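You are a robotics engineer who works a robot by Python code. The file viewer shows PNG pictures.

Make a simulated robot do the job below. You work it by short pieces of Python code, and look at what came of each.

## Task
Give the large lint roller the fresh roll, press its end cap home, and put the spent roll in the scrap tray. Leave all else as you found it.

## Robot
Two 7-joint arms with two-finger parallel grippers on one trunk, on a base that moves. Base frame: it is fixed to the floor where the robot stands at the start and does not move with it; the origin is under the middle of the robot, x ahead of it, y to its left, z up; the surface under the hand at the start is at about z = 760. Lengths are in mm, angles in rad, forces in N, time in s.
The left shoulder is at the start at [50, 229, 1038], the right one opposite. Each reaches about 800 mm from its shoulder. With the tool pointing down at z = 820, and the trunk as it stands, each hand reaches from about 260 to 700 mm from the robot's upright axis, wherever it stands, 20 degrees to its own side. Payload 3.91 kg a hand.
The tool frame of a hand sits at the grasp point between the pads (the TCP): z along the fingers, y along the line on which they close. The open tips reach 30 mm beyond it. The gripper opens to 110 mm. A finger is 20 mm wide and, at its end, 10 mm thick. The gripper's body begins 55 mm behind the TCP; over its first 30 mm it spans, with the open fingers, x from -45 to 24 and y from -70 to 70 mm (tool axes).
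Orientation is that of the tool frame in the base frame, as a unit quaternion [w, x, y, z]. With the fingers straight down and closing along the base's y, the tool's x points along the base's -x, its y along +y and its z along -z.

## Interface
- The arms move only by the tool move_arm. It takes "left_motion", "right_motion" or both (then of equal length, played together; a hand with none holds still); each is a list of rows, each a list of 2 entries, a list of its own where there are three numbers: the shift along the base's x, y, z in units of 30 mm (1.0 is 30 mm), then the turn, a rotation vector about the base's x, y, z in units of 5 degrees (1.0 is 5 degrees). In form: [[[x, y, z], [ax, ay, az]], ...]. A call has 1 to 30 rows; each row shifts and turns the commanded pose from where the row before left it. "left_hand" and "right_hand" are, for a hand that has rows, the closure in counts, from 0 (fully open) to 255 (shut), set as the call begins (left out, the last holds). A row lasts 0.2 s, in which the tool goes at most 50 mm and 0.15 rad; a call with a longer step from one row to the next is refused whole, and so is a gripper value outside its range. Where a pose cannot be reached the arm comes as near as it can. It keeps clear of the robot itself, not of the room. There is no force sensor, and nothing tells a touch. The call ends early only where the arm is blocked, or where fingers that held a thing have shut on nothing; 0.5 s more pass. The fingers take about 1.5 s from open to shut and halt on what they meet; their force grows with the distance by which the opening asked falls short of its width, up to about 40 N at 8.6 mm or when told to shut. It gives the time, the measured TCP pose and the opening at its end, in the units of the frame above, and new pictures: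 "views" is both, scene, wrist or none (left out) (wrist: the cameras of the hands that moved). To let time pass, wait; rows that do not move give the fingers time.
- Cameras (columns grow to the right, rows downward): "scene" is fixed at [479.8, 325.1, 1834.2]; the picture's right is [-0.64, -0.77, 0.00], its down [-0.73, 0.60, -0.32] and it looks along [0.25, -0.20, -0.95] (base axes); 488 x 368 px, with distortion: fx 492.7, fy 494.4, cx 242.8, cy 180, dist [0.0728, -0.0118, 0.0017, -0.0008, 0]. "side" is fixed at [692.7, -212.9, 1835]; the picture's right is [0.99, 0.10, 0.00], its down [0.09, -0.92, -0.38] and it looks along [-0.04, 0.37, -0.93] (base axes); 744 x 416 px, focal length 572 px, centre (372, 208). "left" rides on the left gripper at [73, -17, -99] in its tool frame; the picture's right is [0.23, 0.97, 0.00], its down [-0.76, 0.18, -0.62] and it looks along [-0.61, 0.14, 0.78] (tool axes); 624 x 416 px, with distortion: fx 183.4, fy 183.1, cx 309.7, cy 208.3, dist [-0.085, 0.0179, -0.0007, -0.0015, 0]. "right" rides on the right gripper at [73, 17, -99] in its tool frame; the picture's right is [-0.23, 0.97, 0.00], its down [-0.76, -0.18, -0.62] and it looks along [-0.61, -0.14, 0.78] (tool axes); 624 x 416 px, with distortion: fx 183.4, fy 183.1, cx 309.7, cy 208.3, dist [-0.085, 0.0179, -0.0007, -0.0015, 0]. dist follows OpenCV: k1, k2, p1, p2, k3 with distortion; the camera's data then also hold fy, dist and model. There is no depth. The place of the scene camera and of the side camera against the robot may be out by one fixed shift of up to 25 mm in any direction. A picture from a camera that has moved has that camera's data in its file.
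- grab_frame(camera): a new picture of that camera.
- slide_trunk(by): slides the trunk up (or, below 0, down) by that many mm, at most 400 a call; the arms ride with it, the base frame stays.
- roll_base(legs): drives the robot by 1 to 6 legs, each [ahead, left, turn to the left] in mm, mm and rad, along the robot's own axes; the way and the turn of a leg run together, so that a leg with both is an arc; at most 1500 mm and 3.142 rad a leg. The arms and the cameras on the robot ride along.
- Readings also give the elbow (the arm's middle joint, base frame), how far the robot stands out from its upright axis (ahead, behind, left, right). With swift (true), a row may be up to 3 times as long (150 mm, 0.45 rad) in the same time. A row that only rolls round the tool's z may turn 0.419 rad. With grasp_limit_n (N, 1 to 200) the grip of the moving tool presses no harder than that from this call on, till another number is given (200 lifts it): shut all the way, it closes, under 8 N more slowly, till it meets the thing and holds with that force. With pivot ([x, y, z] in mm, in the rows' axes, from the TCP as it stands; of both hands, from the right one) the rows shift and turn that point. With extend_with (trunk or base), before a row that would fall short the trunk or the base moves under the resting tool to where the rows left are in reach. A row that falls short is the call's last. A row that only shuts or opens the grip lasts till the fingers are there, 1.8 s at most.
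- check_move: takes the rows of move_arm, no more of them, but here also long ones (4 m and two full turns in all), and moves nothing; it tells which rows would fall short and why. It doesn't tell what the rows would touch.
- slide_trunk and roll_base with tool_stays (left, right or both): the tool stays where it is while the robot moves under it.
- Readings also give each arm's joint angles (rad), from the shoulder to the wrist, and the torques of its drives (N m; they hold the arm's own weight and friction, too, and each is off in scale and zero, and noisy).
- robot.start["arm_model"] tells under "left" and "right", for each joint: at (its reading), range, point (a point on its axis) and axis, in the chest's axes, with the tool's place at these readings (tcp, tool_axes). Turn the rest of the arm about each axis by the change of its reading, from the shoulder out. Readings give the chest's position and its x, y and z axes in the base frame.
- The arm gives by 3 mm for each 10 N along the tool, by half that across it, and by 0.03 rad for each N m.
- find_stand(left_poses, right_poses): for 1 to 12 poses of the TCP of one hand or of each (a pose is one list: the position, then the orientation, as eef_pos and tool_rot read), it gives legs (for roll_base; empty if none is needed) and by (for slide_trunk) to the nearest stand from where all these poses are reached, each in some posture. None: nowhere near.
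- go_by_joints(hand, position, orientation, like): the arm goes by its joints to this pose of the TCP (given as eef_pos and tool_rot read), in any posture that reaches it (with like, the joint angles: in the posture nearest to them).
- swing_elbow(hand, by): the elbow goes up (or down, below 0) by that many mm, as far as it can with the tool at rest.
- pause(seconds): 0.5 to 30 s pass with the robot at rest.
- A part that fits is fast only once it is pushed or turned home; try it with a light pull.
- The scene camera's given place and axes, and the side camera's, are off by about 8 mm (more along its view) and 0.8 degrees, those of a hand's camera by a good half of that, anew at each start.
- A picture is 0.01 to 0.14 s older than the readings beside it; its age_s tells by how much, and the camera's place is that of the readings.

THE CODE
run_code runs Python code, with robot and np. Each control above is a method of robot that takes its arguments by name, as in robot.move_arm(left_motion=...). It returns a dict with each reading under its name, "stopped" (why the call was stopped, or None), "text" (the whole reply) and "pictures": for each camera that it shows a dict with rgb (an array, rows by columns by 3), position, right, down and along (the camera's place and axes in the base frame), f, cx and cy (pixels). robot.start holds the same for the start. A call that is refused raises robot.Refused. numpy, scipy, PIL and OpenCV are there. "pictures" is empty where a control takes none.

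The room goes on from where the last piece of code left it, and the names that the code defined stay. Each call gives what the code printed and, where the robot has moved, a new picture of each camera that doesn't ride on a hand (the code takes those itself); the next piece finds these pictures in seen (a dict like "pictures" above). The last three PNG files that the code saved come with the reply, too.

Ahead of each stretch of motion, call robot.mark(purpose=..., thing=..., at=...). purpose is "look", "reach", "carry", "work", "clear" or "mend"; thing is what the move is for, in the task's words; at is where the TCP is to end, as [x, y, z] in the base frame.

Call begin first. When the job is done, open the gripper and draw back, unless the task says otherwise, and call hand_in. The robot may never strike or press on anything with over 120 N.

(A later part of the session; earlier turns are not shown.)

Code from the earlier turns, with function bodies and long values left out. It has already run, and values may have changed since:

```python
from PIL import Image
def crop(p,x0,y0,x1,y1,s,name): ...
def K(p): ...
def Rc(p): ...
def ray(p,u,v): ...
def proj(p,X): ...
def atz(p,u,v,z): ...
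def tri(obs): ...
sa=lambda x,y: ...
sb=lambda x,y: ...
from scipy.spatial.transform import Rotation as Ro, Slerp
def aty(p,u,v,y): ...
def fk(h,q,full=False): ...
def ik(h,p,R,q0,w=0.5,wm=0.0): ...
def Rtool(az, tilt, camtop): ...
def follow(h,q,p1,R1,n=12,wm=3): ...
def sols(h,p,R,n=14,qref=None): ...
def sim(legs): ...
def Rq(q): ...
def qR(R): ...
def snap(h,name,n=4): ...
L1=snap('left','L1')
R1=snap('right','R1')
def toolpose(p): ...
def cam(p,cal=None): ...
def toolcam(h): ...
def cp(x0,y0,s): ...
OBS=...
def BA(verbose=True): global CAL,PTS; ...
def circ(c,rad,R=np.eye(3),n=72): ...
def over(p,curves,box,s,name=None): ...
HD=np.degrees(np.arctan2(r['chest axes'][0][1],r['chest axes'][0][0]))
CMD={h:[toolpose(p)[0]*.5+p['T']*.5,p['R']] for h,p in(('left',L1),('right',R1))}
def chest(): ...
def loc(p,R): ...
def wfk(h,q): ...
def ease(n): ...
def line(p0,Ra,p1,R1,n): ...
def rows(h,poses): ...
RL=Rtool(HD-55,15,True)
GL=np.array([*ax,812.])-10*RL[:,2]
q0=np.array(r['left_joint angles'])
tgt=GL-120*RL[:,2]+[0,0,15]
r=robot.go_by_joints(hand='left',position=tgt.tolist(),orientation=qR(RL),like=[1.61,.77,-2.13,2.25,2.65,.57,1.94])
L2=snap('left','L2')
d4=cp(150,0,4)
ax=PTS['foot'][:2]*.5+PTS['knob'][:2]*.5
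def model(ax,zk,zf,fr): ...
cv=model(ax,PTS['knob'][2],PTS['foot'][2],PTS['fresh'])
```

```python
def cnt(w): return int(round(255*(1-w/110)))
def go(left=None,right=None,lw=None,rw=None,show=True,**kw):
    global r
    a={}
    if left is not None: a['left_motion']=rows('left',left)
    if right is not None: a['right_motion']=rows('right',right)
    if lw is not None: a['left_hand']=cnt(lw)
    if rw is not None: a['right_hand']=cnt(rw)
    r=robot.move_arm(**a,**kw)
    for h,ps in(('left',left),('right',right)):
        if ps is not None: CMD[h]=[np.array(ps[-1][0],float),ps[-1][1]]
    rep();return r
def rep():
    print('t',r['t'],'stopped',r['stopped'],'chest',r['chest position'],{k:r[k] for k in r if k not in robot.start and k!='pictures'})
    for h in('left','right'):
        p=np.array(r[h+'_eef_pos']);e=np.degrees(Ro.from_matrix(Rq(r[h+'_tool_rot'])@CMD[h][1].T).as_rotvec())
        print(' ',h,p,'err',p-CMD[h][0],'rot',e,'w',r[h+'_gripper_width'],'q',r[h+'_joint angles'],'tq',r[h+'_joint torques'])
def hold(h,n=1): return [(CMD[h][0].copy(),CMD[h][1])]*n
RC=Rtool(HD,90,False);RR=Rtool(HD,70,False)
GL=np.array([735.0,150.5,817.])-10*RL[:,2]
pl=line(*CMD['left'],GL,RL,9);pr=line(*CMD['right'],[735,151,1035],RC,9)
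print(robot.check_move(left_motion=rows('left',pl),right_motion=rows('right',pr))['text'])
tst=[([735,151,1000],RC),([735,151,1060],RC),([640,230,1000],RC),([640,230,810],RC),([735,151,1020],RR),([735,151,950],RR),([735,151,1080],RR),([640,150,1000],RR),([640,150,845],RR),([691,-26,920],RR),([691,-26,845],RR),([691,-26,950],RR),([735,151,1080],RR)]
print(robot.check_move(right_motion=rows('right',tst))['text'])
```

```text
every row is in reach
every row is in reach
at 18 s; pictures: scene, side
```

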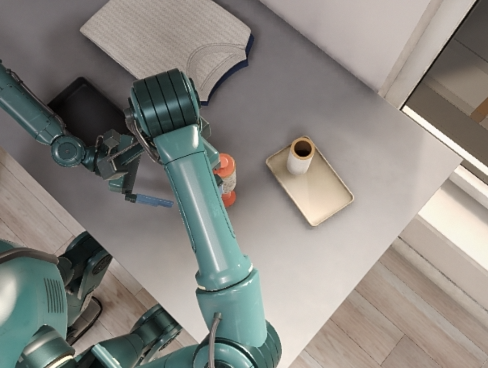

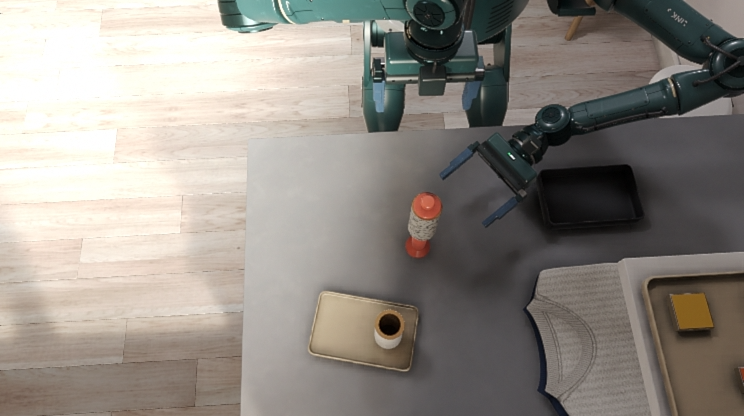

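```python
robot.mark(purpose='reach',thing='large lint roller (handle) and its end cap',at=GL.round(1).tolist())
go(left=pl,right=pr,lw=50,rw=42)
L3=snap('left','L3');R3=snap('right','R3');print(toolpose(L3)[0]-CMD['left'][0],toolpose(R3)[0]-CMD['right'][0])
def fing(p):
    T,R=toolpose(p);w=p['w']/2;out=[]
    for y in(-w,w):
        pts=[[x,y,30] for x in np.linspace(-10,10,9)]+[[x,y,z] for x in(-10,10) for z in np.linspace(-30,30,21)]
        out.append(T+np.array(pts)@R.T)
    return out
over(L3,cv+fing(L3),(170,0,450,260),4,'a.png');over(R3,cv+fing(R3),(230,100,400,260),7,'b.png');
```

```text
t 19.8 stopped None chest [764.2, 646.7, 1038.0] {"left joints allow a turn about the tool's z of": [5.76, -1.396], "right joints allow a turn about the tool's z of": [5.585, -0.873]}
  left [742.4 157.5 819.5] err [ 0.26  0.49 -0.09] rot [0.14 0.15 0.06] w 50.5 q [1.438, 0.417, -1.977, 1.831, 2.704, 0.52, 1.937] tq [12.24, -0.36, 6.58, 1.24, -0.61, 0.46, -0.03]
  right [ 734.   150.4 1034.5] err [-1.  -0.6 -0.5] rot [ 0.24  0.1  -0.08] w 41.7 q [2.115, 0.382, -1.794, 1.379, -1.075, 1.667, -2.178] tq [13.73, -0.42, 5.04, -2.76, -0.01, 0.01, 0.03]
[ 0.83  0.38 -0.23] [-0.7  -0.79 -0.21]
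at 20 s; pictures: scene, side, a.png, b.png
```

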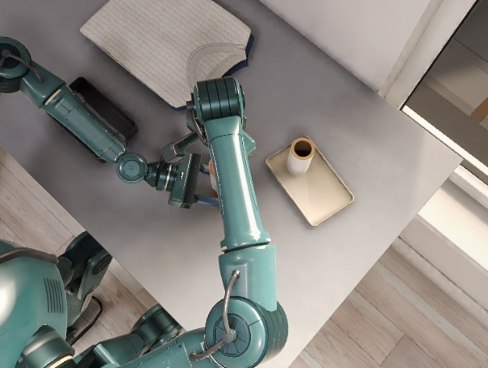

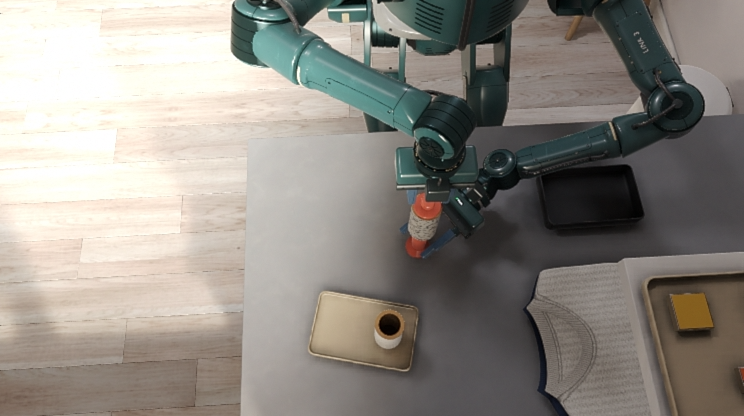

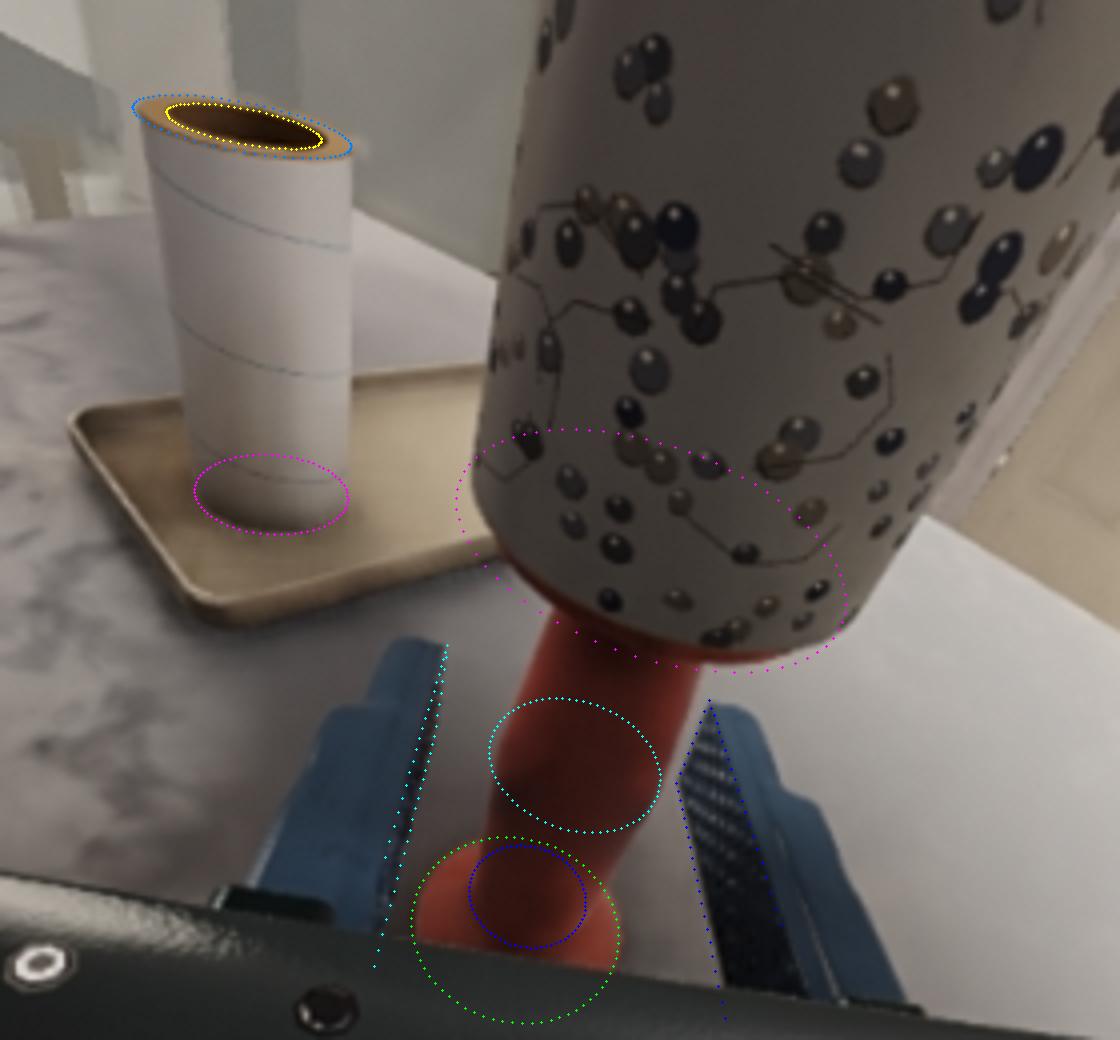

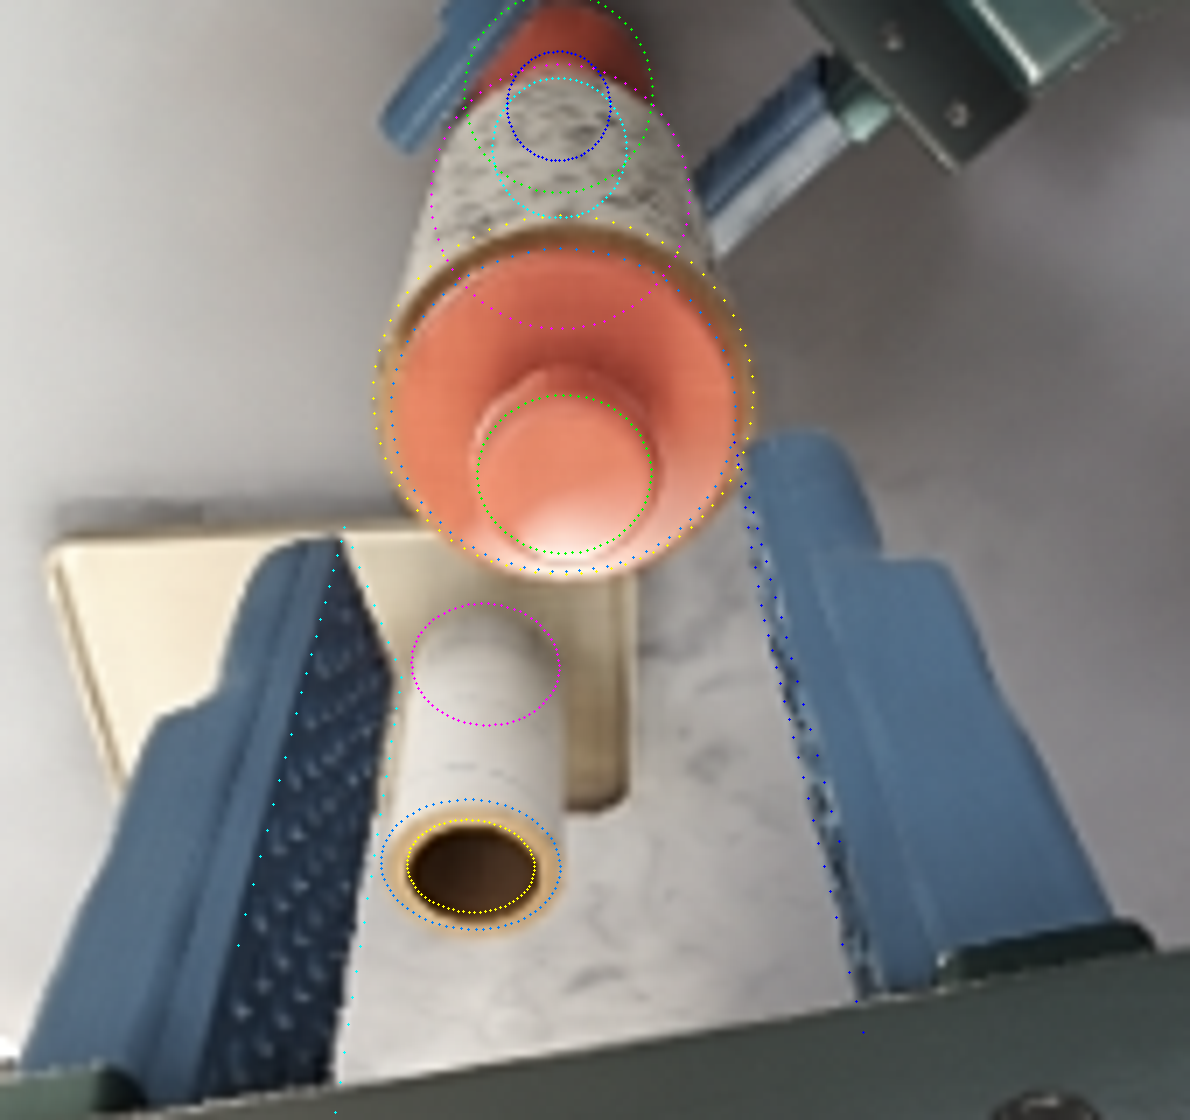

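```python
robot.mark(purpose='reach',thing='large lint roller (handle)',at=GL.round(1).tolist())
g=CMD['left'][0]+0.8*RL[:,1]
go(left=[(g,RL)]*3,lw=0,grasp_limit_n=40)
L4=snap('left','L4');R4=snap('right','R4');print(toolpose(L4)[0]-CMD['left'][0],toolpose(R4)[0]-CMD['right'][0])
over(L4,cv+fing(L4),(170,0,450,260),4,'a.png');over(R4,cv+fing(R4),(260,100,370,210),10,'b.png');
```

```text
t 20.9 stopped None chest [764.3, 646.8, 1038.0] {"left joints allow a turn about the tool's z of": [5.76, -1.396]}
  left [743.1 157.6 819.2] err [ 1.5  -0.   -0.39] rot [0.14 0.15 0.06] w 27.3 q [1.438, 0.415, -1.977, 1.833, 2.705, 0.522, 1.936] tq [12.23, 0.2, 6.65, 1.34, -0.56, 0.44, -0.03]
  right [ 734.   150.7 1034.8] err [-1.  -0.3 -0.2] rot [ 0.08  0.09 -0.08] w 41.7 q [2.117, 0.384, -1.794, 1.381, -1.075, 1.665, -2.178] tq [13.6, 0.27, 5.41, -2.33, -0.01, -0.01, -0.01]
[ 0.17 -1.78 -0.2 ] [-0.64 -0.58  0.16]
at 21 s; pictures: scene, side, a.png, b.png
```

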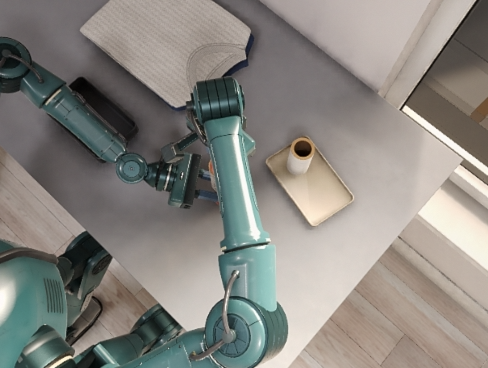

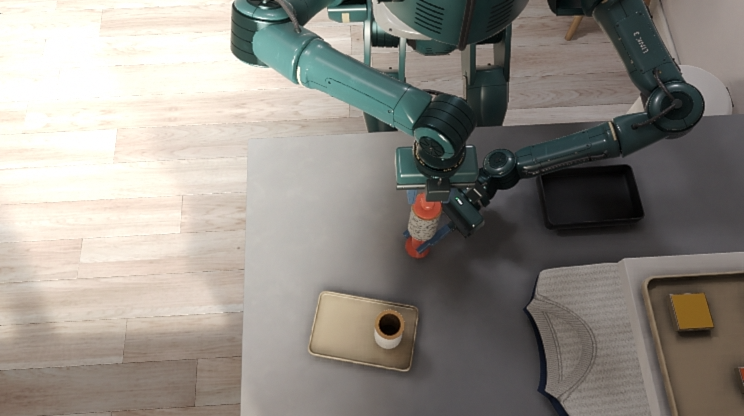

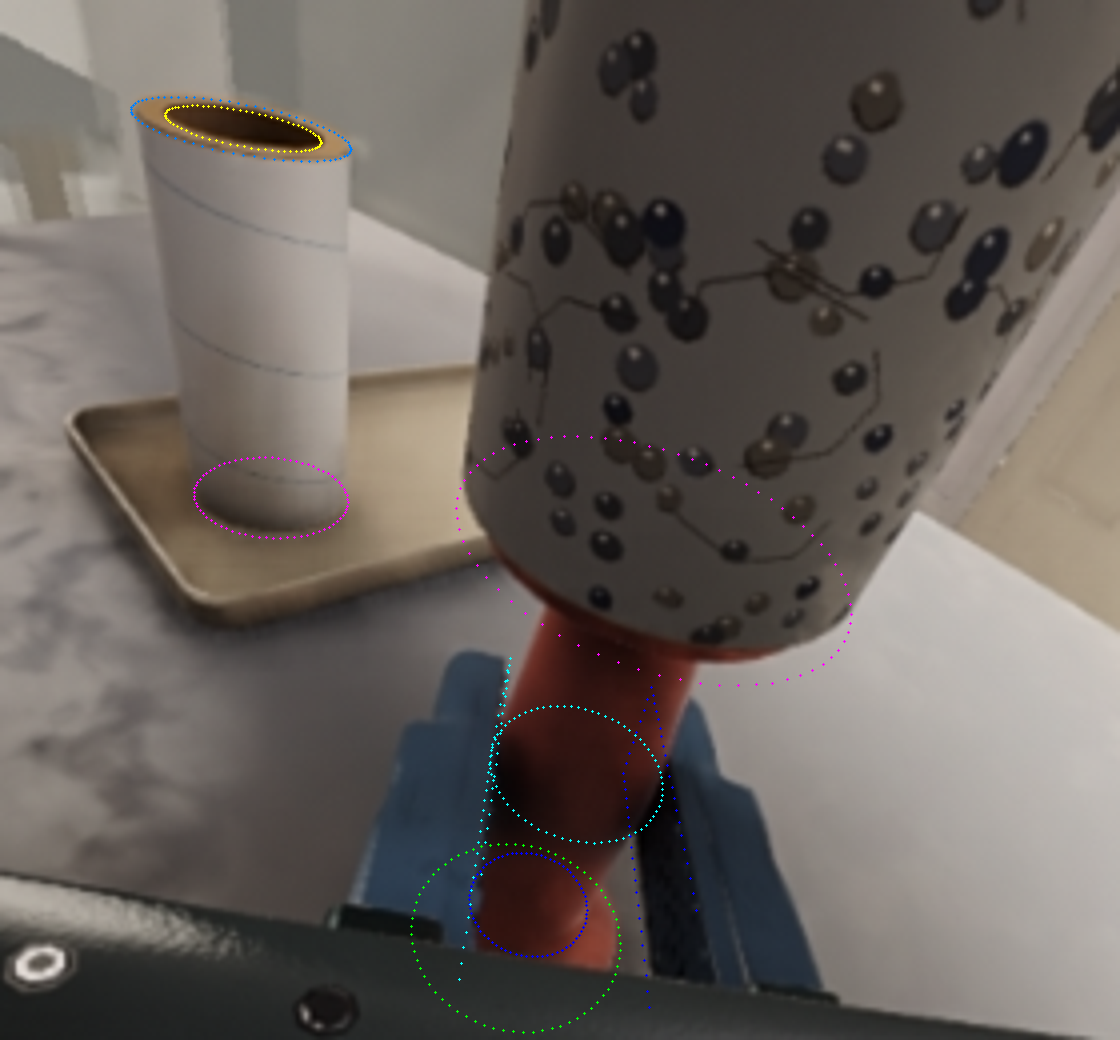

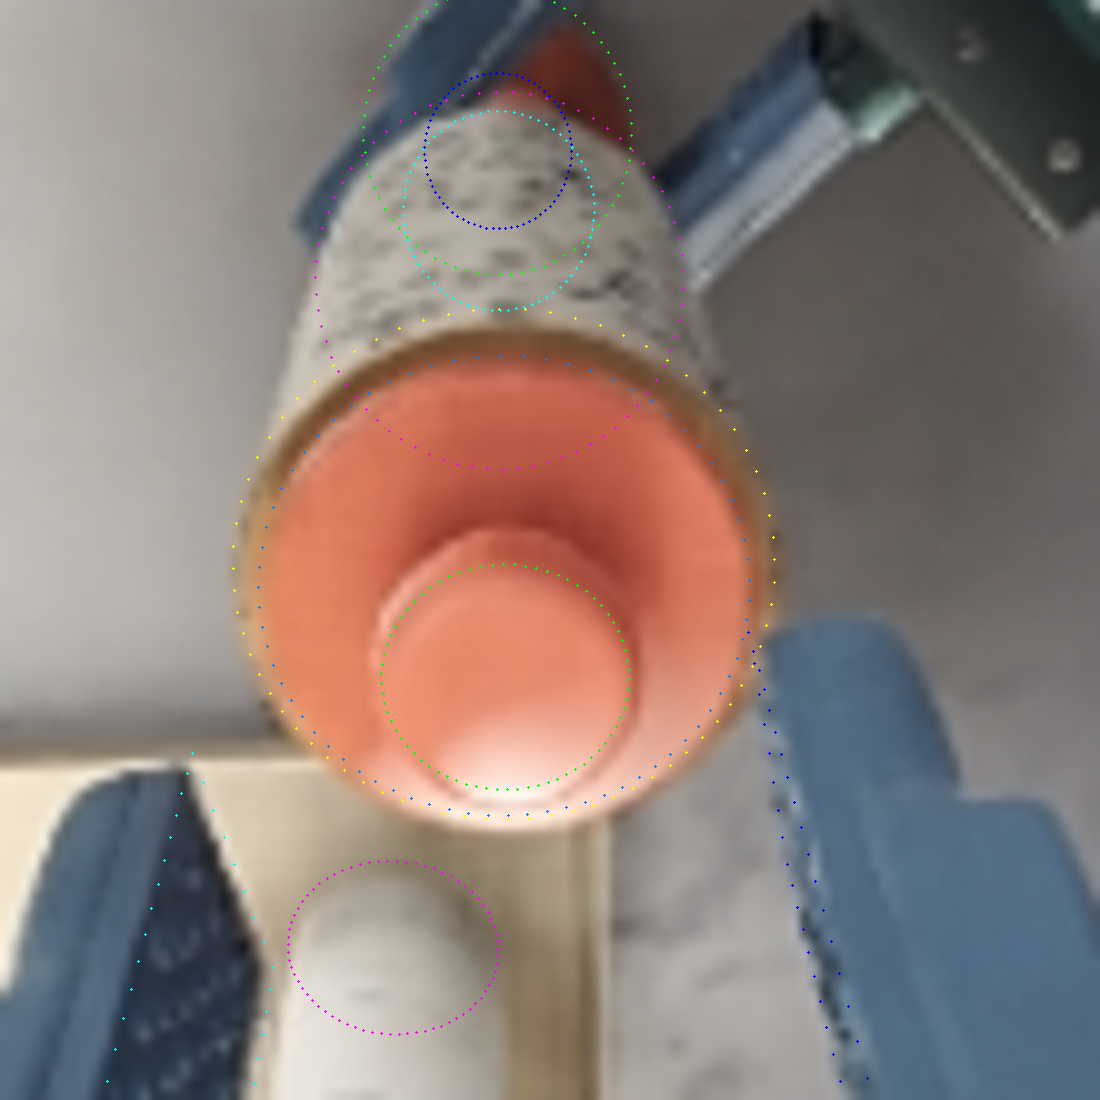

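```python
robot.mark(purpose='reach',thing='end cap',at=[735,150.5,1004])
go(right=line(*CMD['right'],[735.8,151.0,1004],RC,4))
R5=snap('right','R5');print(toolpose(R5)[0]-CMD['right'][0])
def capm(ax,zk,R=np.eye(3)):
    c=np.array([*ax,zk]);return [circ(c-R[:,2]*dz,rr,R) for dz,rr in[(0,11),(6,11),(15,22.3),(19,25)]]
over(R5,capm([735,150.5],985.5)+fing(R5),(260,115,380,235),9,'a.png');over(R4,capm([735,150.5],985.5),(260,100,370,210),9,'b.png');
over(L1,capm([735,150.9],985.5),(110,135,160,185),18,'c.png');
```

```text
t 22.1 stopped None chest [764.2, 646.8, 1038.3] {"right joints allow a turn about the tool's z of": [5.411, -0.873]}
  left [743.3 157.5 819.2] err [ 1.7  -0.1  -0.39] rot [0.2  0.17 0.14] w 27.3 q [1.436, 0.415, -1.977, 1.831, 2.704, 0.522, 1.936] tq [12.39, 0.0, 6.56, 1.28, -0.65, 0.54, -0.02]
  right [ 735.2  150.6 1004.9] err [-0.6 -0.4  0.9] rot [ 0.08  0.09 -0.08] w 41.7 q [2.082, 0.4, -1.822, 1.438, -1.101, 1.6, -2.155] tq [13.51, -0.47, 5.51, -2.42, -0.04, 0.12, 0.03]
[-1.68 -0.46  1.63]
at 22 s; pictures: scene, side, a.png, b.png, c.png
```

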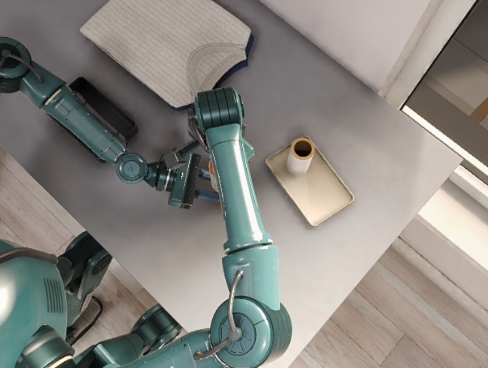

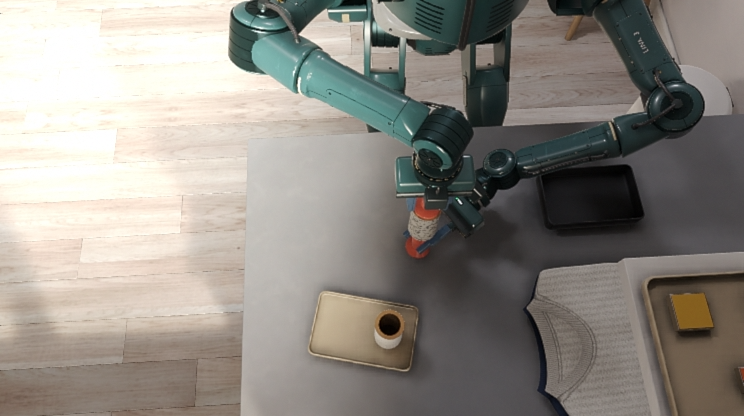

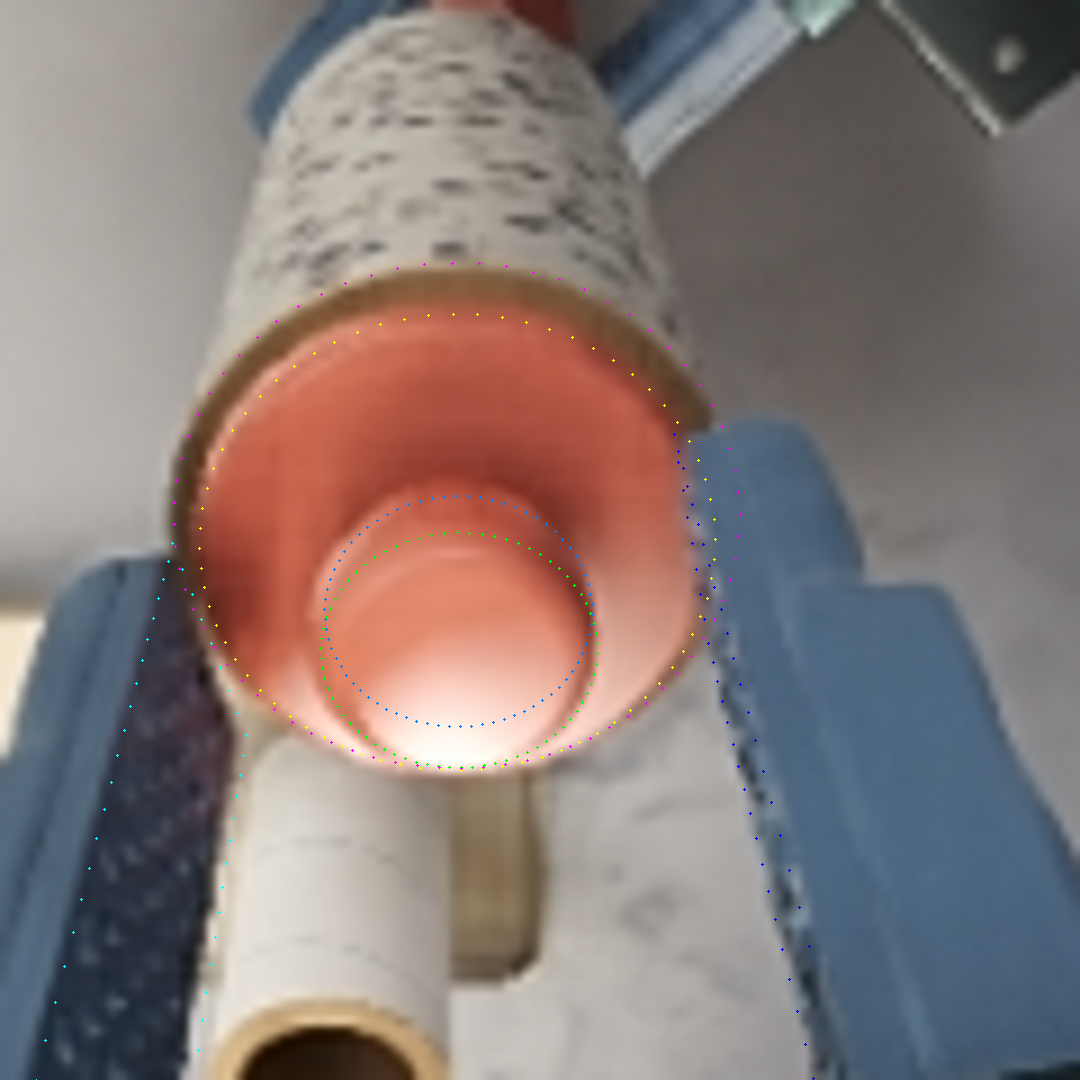

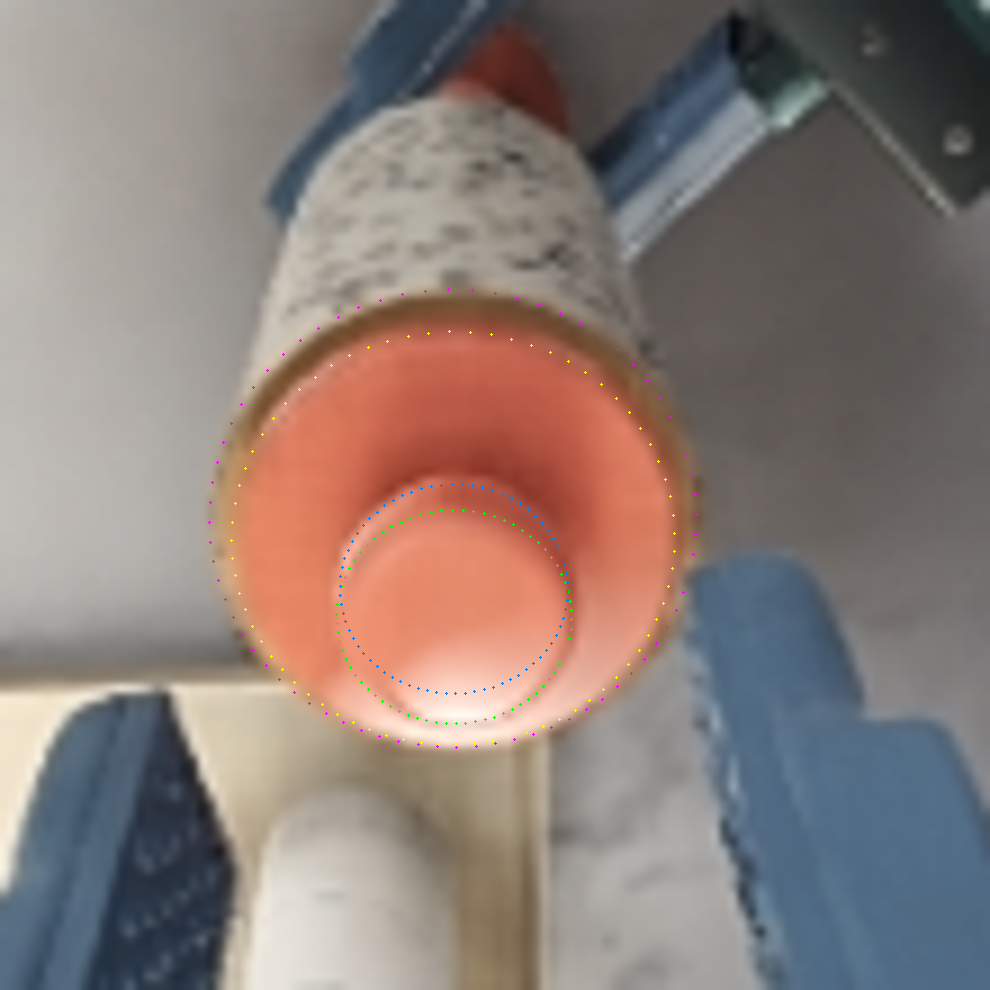

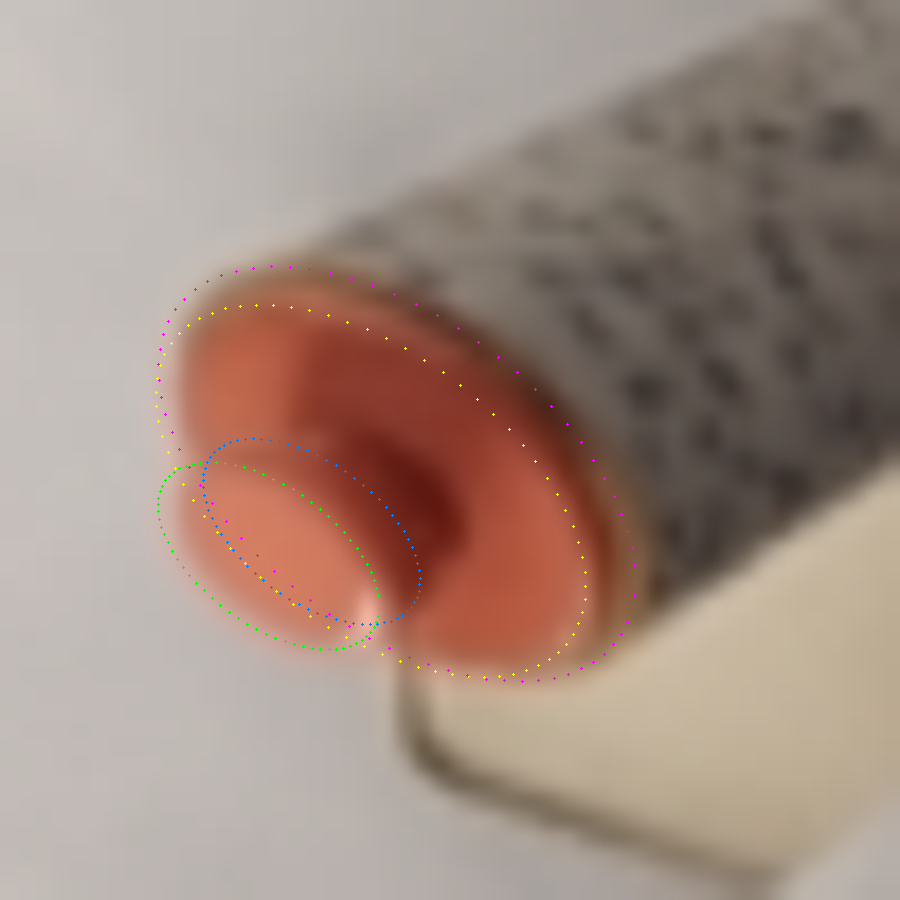

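```python
robot.mark(purpose='reach',thing='end cap',at=[735,150.5,1002])
CAP0=np.array([735.8,151.0,1002.])
go(right=[(CAP0,RC)]*3,rw=0,grasp_limit_n=35)
R6=snap('right','R6');L6=snap('left','L6');S6=snap('side','S6');print(toolpose(R6)[0]-CMD['right'][0])
assert 17<r['right_gripper_width']<26
robot.mark(purpose='work',thing='end cap',at=[735,150.5,1047])
go(right=[(CAP0+[0,0,z],RC) for z in[2,4.5,7.5,11,15,20,27,34,41,45]])
R7=snap('right','R7');L7=snap('left','L7');S7=snap('side','S7')
Image.fromarray(np.hstack([over(p,[],(260,100,380,235),6) for p in(R6,R7)])).save('a.png')
Image.fromarray(np.hstack([over(p,[],(230,0,480,260),3) for p in(L6,L7)])).save('b.png')
Image.fromarray(np.hstack([over(p,[],(390,170,470,270),8) for p in(S6,S7)])).save('c.png')
```

```text
t 23.2 stopped None chest [764.2, 647.0, 1038.4] {"right joints allow a turn about the tool's z of": [5.411, -0.873]}
  left [743.2 157.5 819.2] err [ 1.6  -0.1  -0.39] rot [ 0.1   0.06 -0.06] w 27.3 q [1.438, 0.415, -1.977, 1.831, 2.705, 0.522, 1.936] tq [12.6, -0.33, 6.51, 1.31, -0.59, 0.5, -0.01]
  right [ 736.3  151.1 1003.6] err [0.5 0.1 1.6] rot [-0.09  0.08 -0.15] w 21.2 q [2.079, 0.4, -1.822, 1.44, -1.107, 1.595, -2.152] tq [12.89, 0.45, 4.47, -1.71, 0.0, 0.06, -0.01]
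[ 0.24 -0.43  0.54]
t 25.7 stopped None chest [764.3, 646.8, 1038.3] {"right joints allow a turn about the tool's z of": [5.585, -0.873]}
  left [743.2 157.5 819.2] err [ 1.6  -0.1  -0.39] rot [ 0.07  0.12 -0.03] w 27.3 q [1.438, 0.415, -1.977, 1.831, 2.705, 0.522, 1.936] tq [12.85, -0.19, 6.39, 1.34, -0.45, 0.53, -0.05]
  right [ 734.6  150.9 1048.9] err [-1.2 -0.1  1.9] rot [-0.09  0.08 -0.15] w 21.2 q [2.129, 0.377, -1.777, 1.36, -1.068, 1.691, -2.182] tq [13.6, -0.48, 5.49, -2.64, 0.04, 0.17, 0.02]
at 26 s; pictures: scene, side, a.png, b.png, c.png
```

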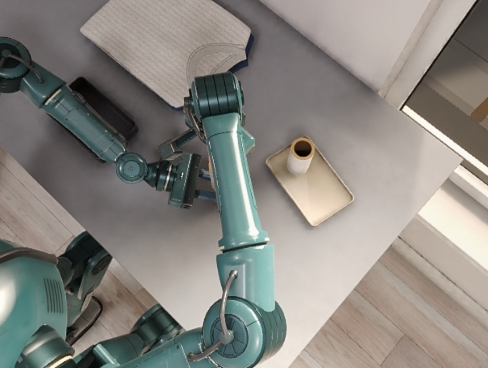

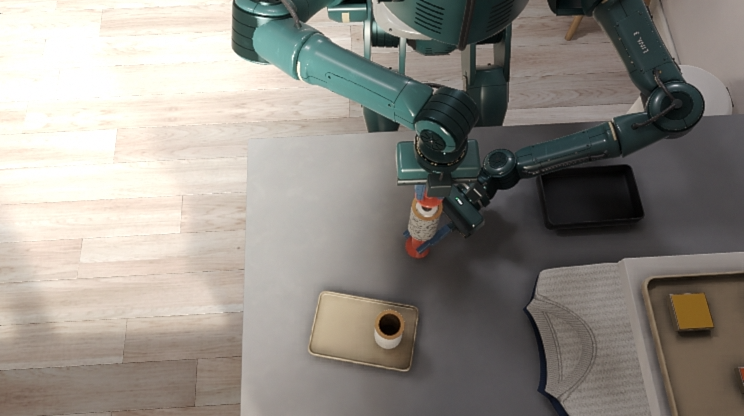

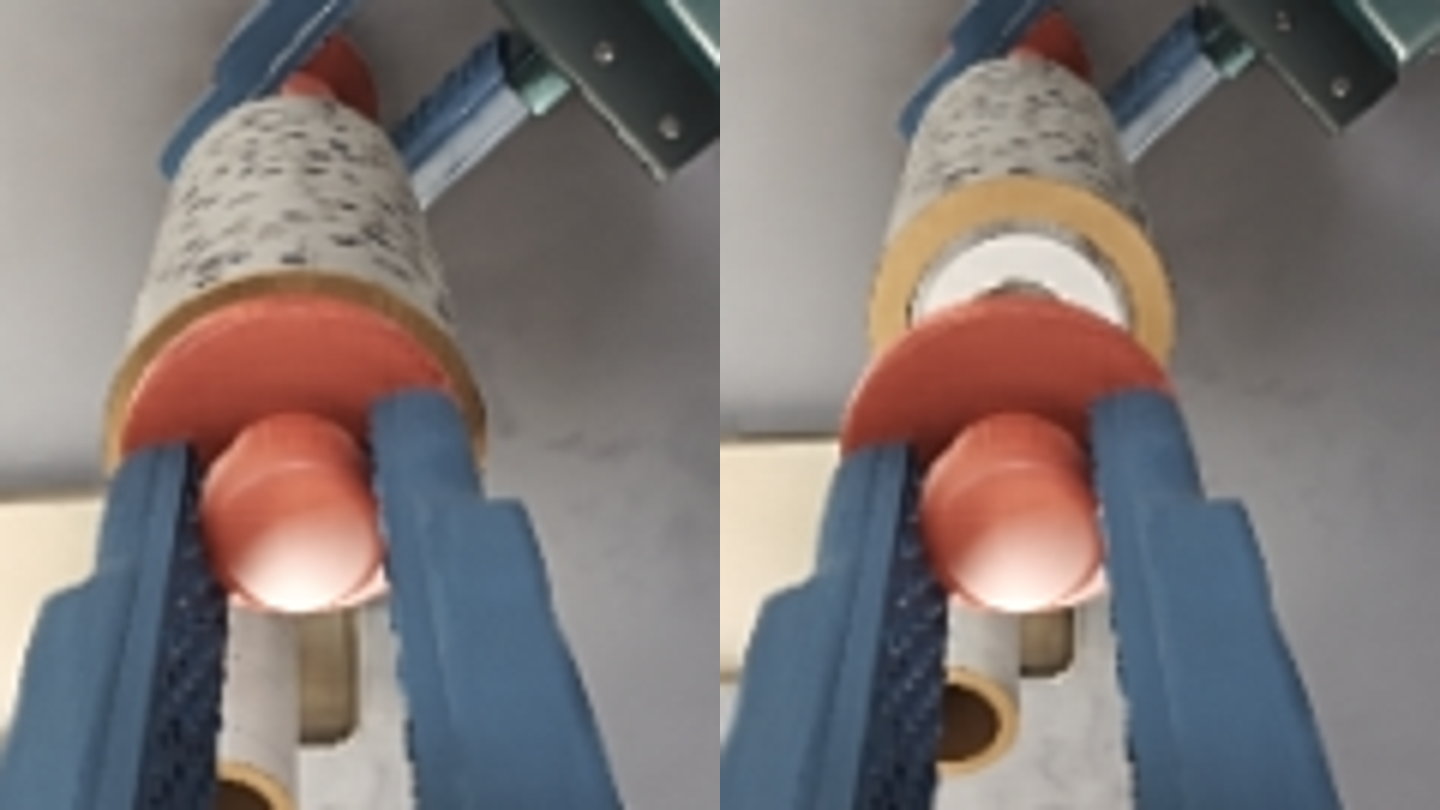

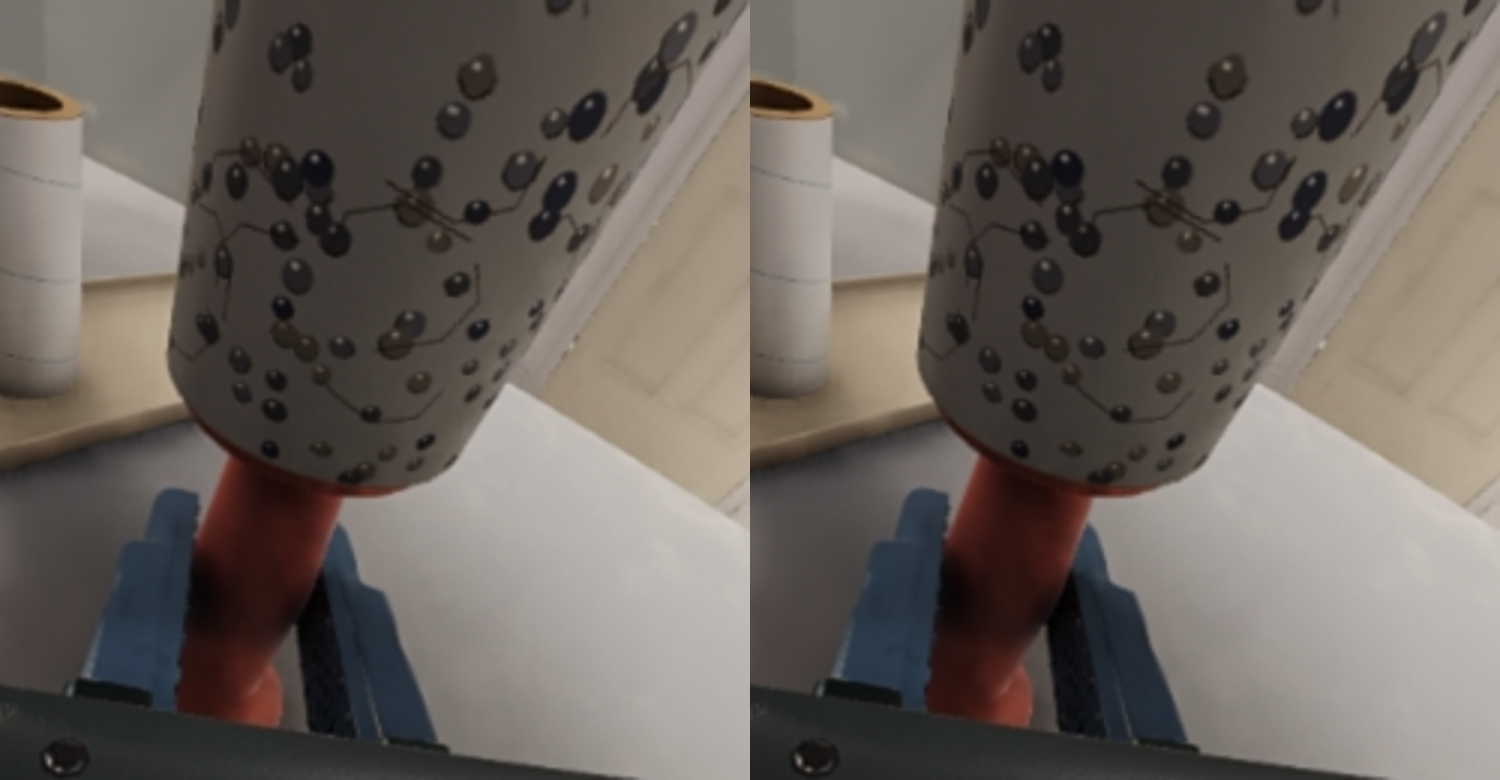

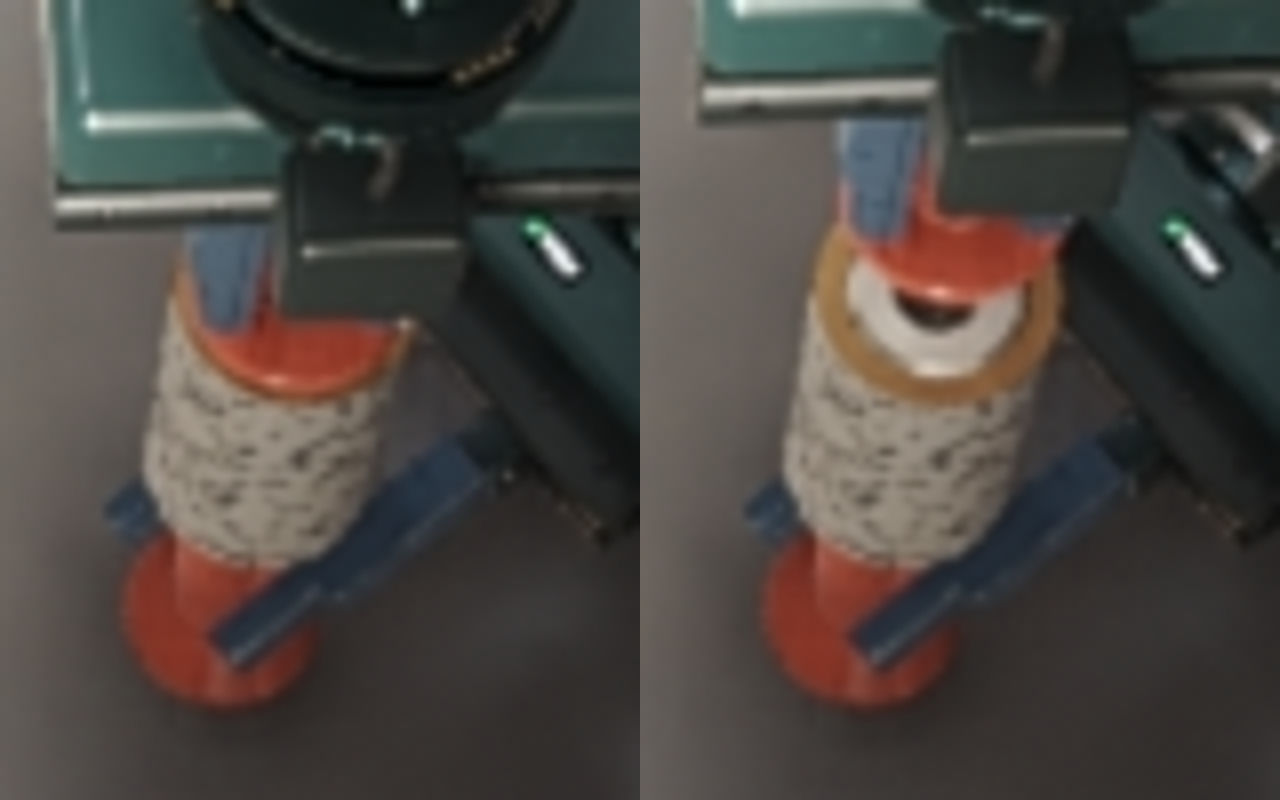

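```python
def path(h,pts,R1=None,n=None,rad=35,v=28,rs=(0,1)):
    # polyline with rounded corners, eased; the turn runs over the share rs of the way
    p0,Ra=CMD[h];R1=Ra if R1 is None else R1
    W=[p0]+[np.array(p,float) for p in pts];D=[W[0]]
    for i in range(1,len(W)-1):
        a,b,c=W[i-1:i+2];la=np.linalg.norm(b-a);lc=np.linalg.norm(c-b)
        rr=rad[i-1] if hasattr(rad,'__len__') else rad
        A=b+(a-b)/la*min(rr,la*(1 if i==1 else .5));B=b+(c-b)/lc*min(rr,lc*(1 if i==len(W)-2 else .5))
        D+=[(1-t)**2*A+2*t*(1-t)*b+t*t*B for t in np.linspace(0,1,20)]
    D=np.array(D+[W[-1]]);s=np.r_[0,np.cumsum(np.linalg.norm(np.diff(D,axis=0),axis=1))]
    n=n or max(3,int(np.ceil(s[-1]/v)));rv=Ro.from_matrix(R1@Ra.T).as_rotvec()
    return [(np.array([np.interp(e*s[-1],s,D[:,k]) for k in range(3)]),Ro.from_rotvec(rv*np.clip((e-rs[0])/(rs[1]-rs[0]),0,1)).as_matrix()@Ra) for e in ease(n)]
robot.mark(purpose='carry',thing='end cap',at=[605,145,815])
go(right=path('right',[[720,150,1056],[605,145,1050],[605,145,890]],rad=[15,60]))
R8=snap('right','R8');L8=snap('left','L8');S8=snap('side','S8');C8=snap('scene','C8')
T=toolpose(R8)[0];print(T)
u,v=proj(cam(L8),T-[0,0,35])[0].astype(int);print(u,v)
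over(L8,capm(T[:2],T[2]-18),(u-55,v-55,u+55,v+55),9,'a.png')
Image.fromarray(np.hstack([over(S8,[],(400,185,455,265),10),over(C8,[],(195,140,250,220),10)])).save('b.png')
```

```text
t 28.1 stopped None chest [764.3, 646.9, 1038.2] {"right joints allow a turn about the tool's z of": [5.411, -0.698]}
  left [743.3 157.5 819.2] err [ 1.7  -0.1  -0.39] rot [ 0.1   0.06 -0.06] w 27.3 q [1.438, 0.415, -1.977, 1.831, 2.705, 0.522, 1.936] tq [12.21, -0.34, 6.66, 1.19, -0.52, 0.39, -0.01]
  right [606.3 144.6 891.6] err [ 1.3 -0.4  1.6] rot [-0.09  0.08 -0.15] w 21.2 q [1.953, 0.784, -1.953, 1.716, -1.319, 1.431, -2.278] tq [12.49, -1.81, 6.3, -1.78, 0.06, 0.13, -0.03]
[604.87 145.29 891.04]
412 107
at 28 s; pictures: scene, side, a.png, b.png
```

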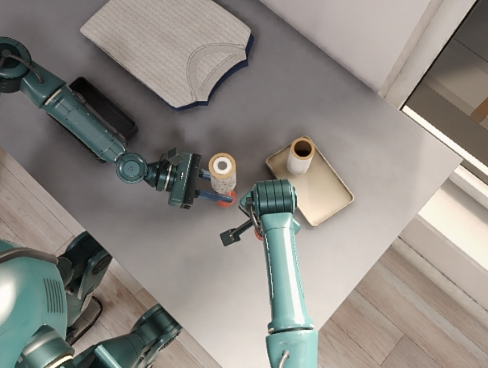

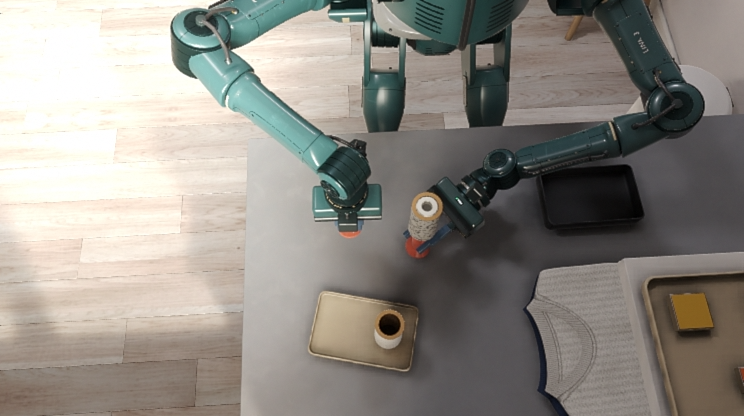

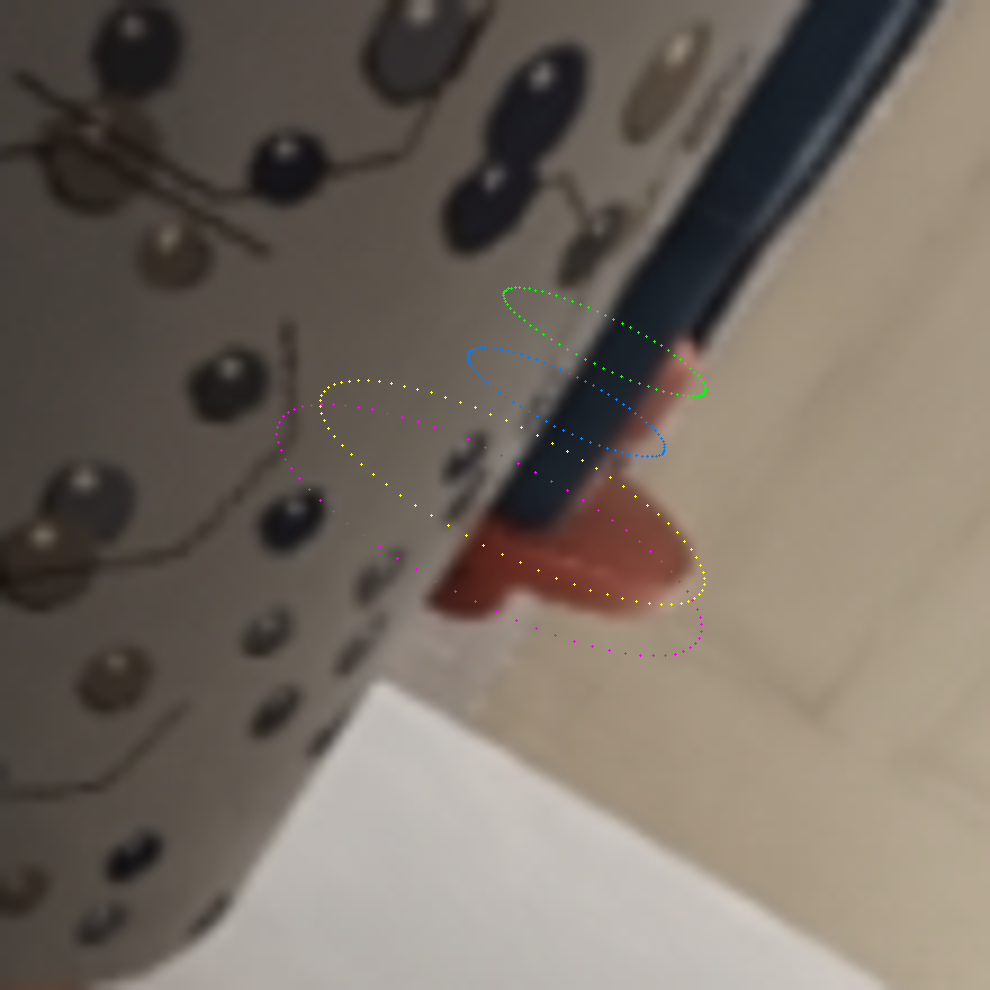

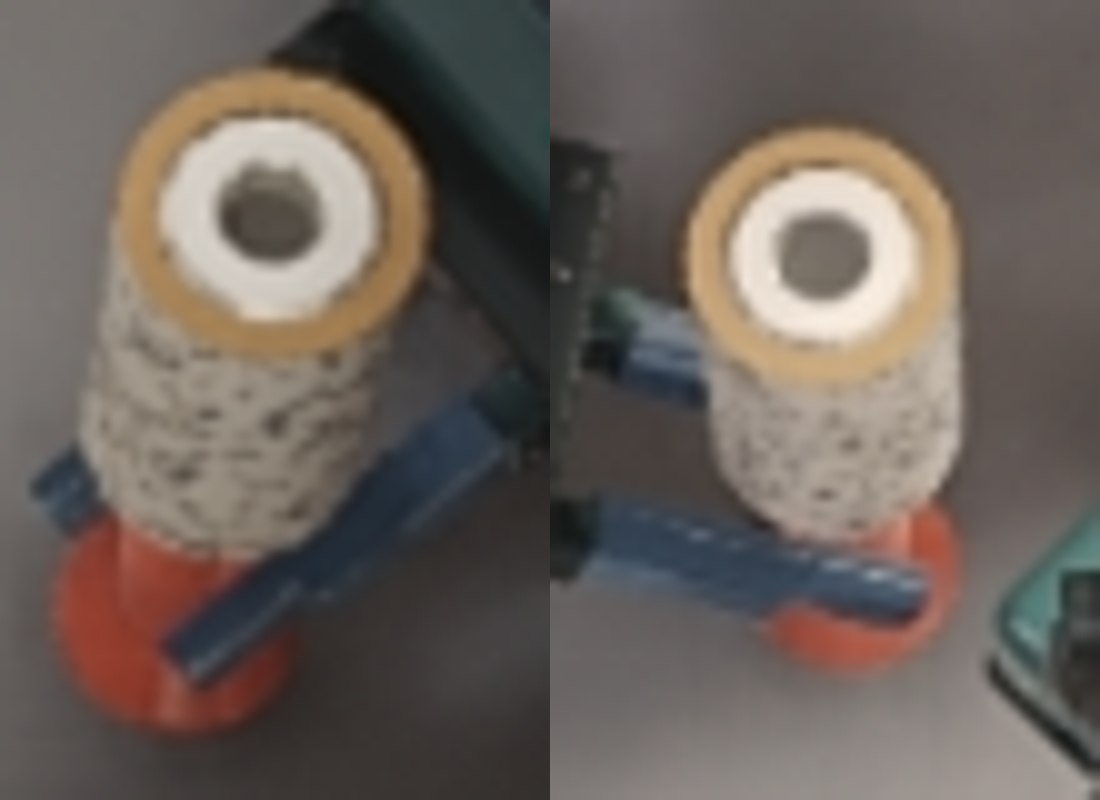

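```python
c=np.array([605,144.2,891.3-17.0]);
cs=[circ(c-[0,0,dz],rr) for dz,rr in[(0,11),(15,22.3),(18,22.3),(28,7),(31,7)]]
over(L8,cs+fing(R8),(385,75,445,135),16,'a.png')
# table height from the shadow-free edges of the fresh roll and the foot
over(L8,[circ([691.2,-26.4,z],25) for z in(863,763)],(195,15,275,145),8,'b.png');
over(R8,[circ([691.2,-26.4,z],25) for z in(863,763)]+cv[:7],(200,20,520,280),4,'c.png');
```

```text
at 28 s; pictures: a.png, b.png, c.png
```

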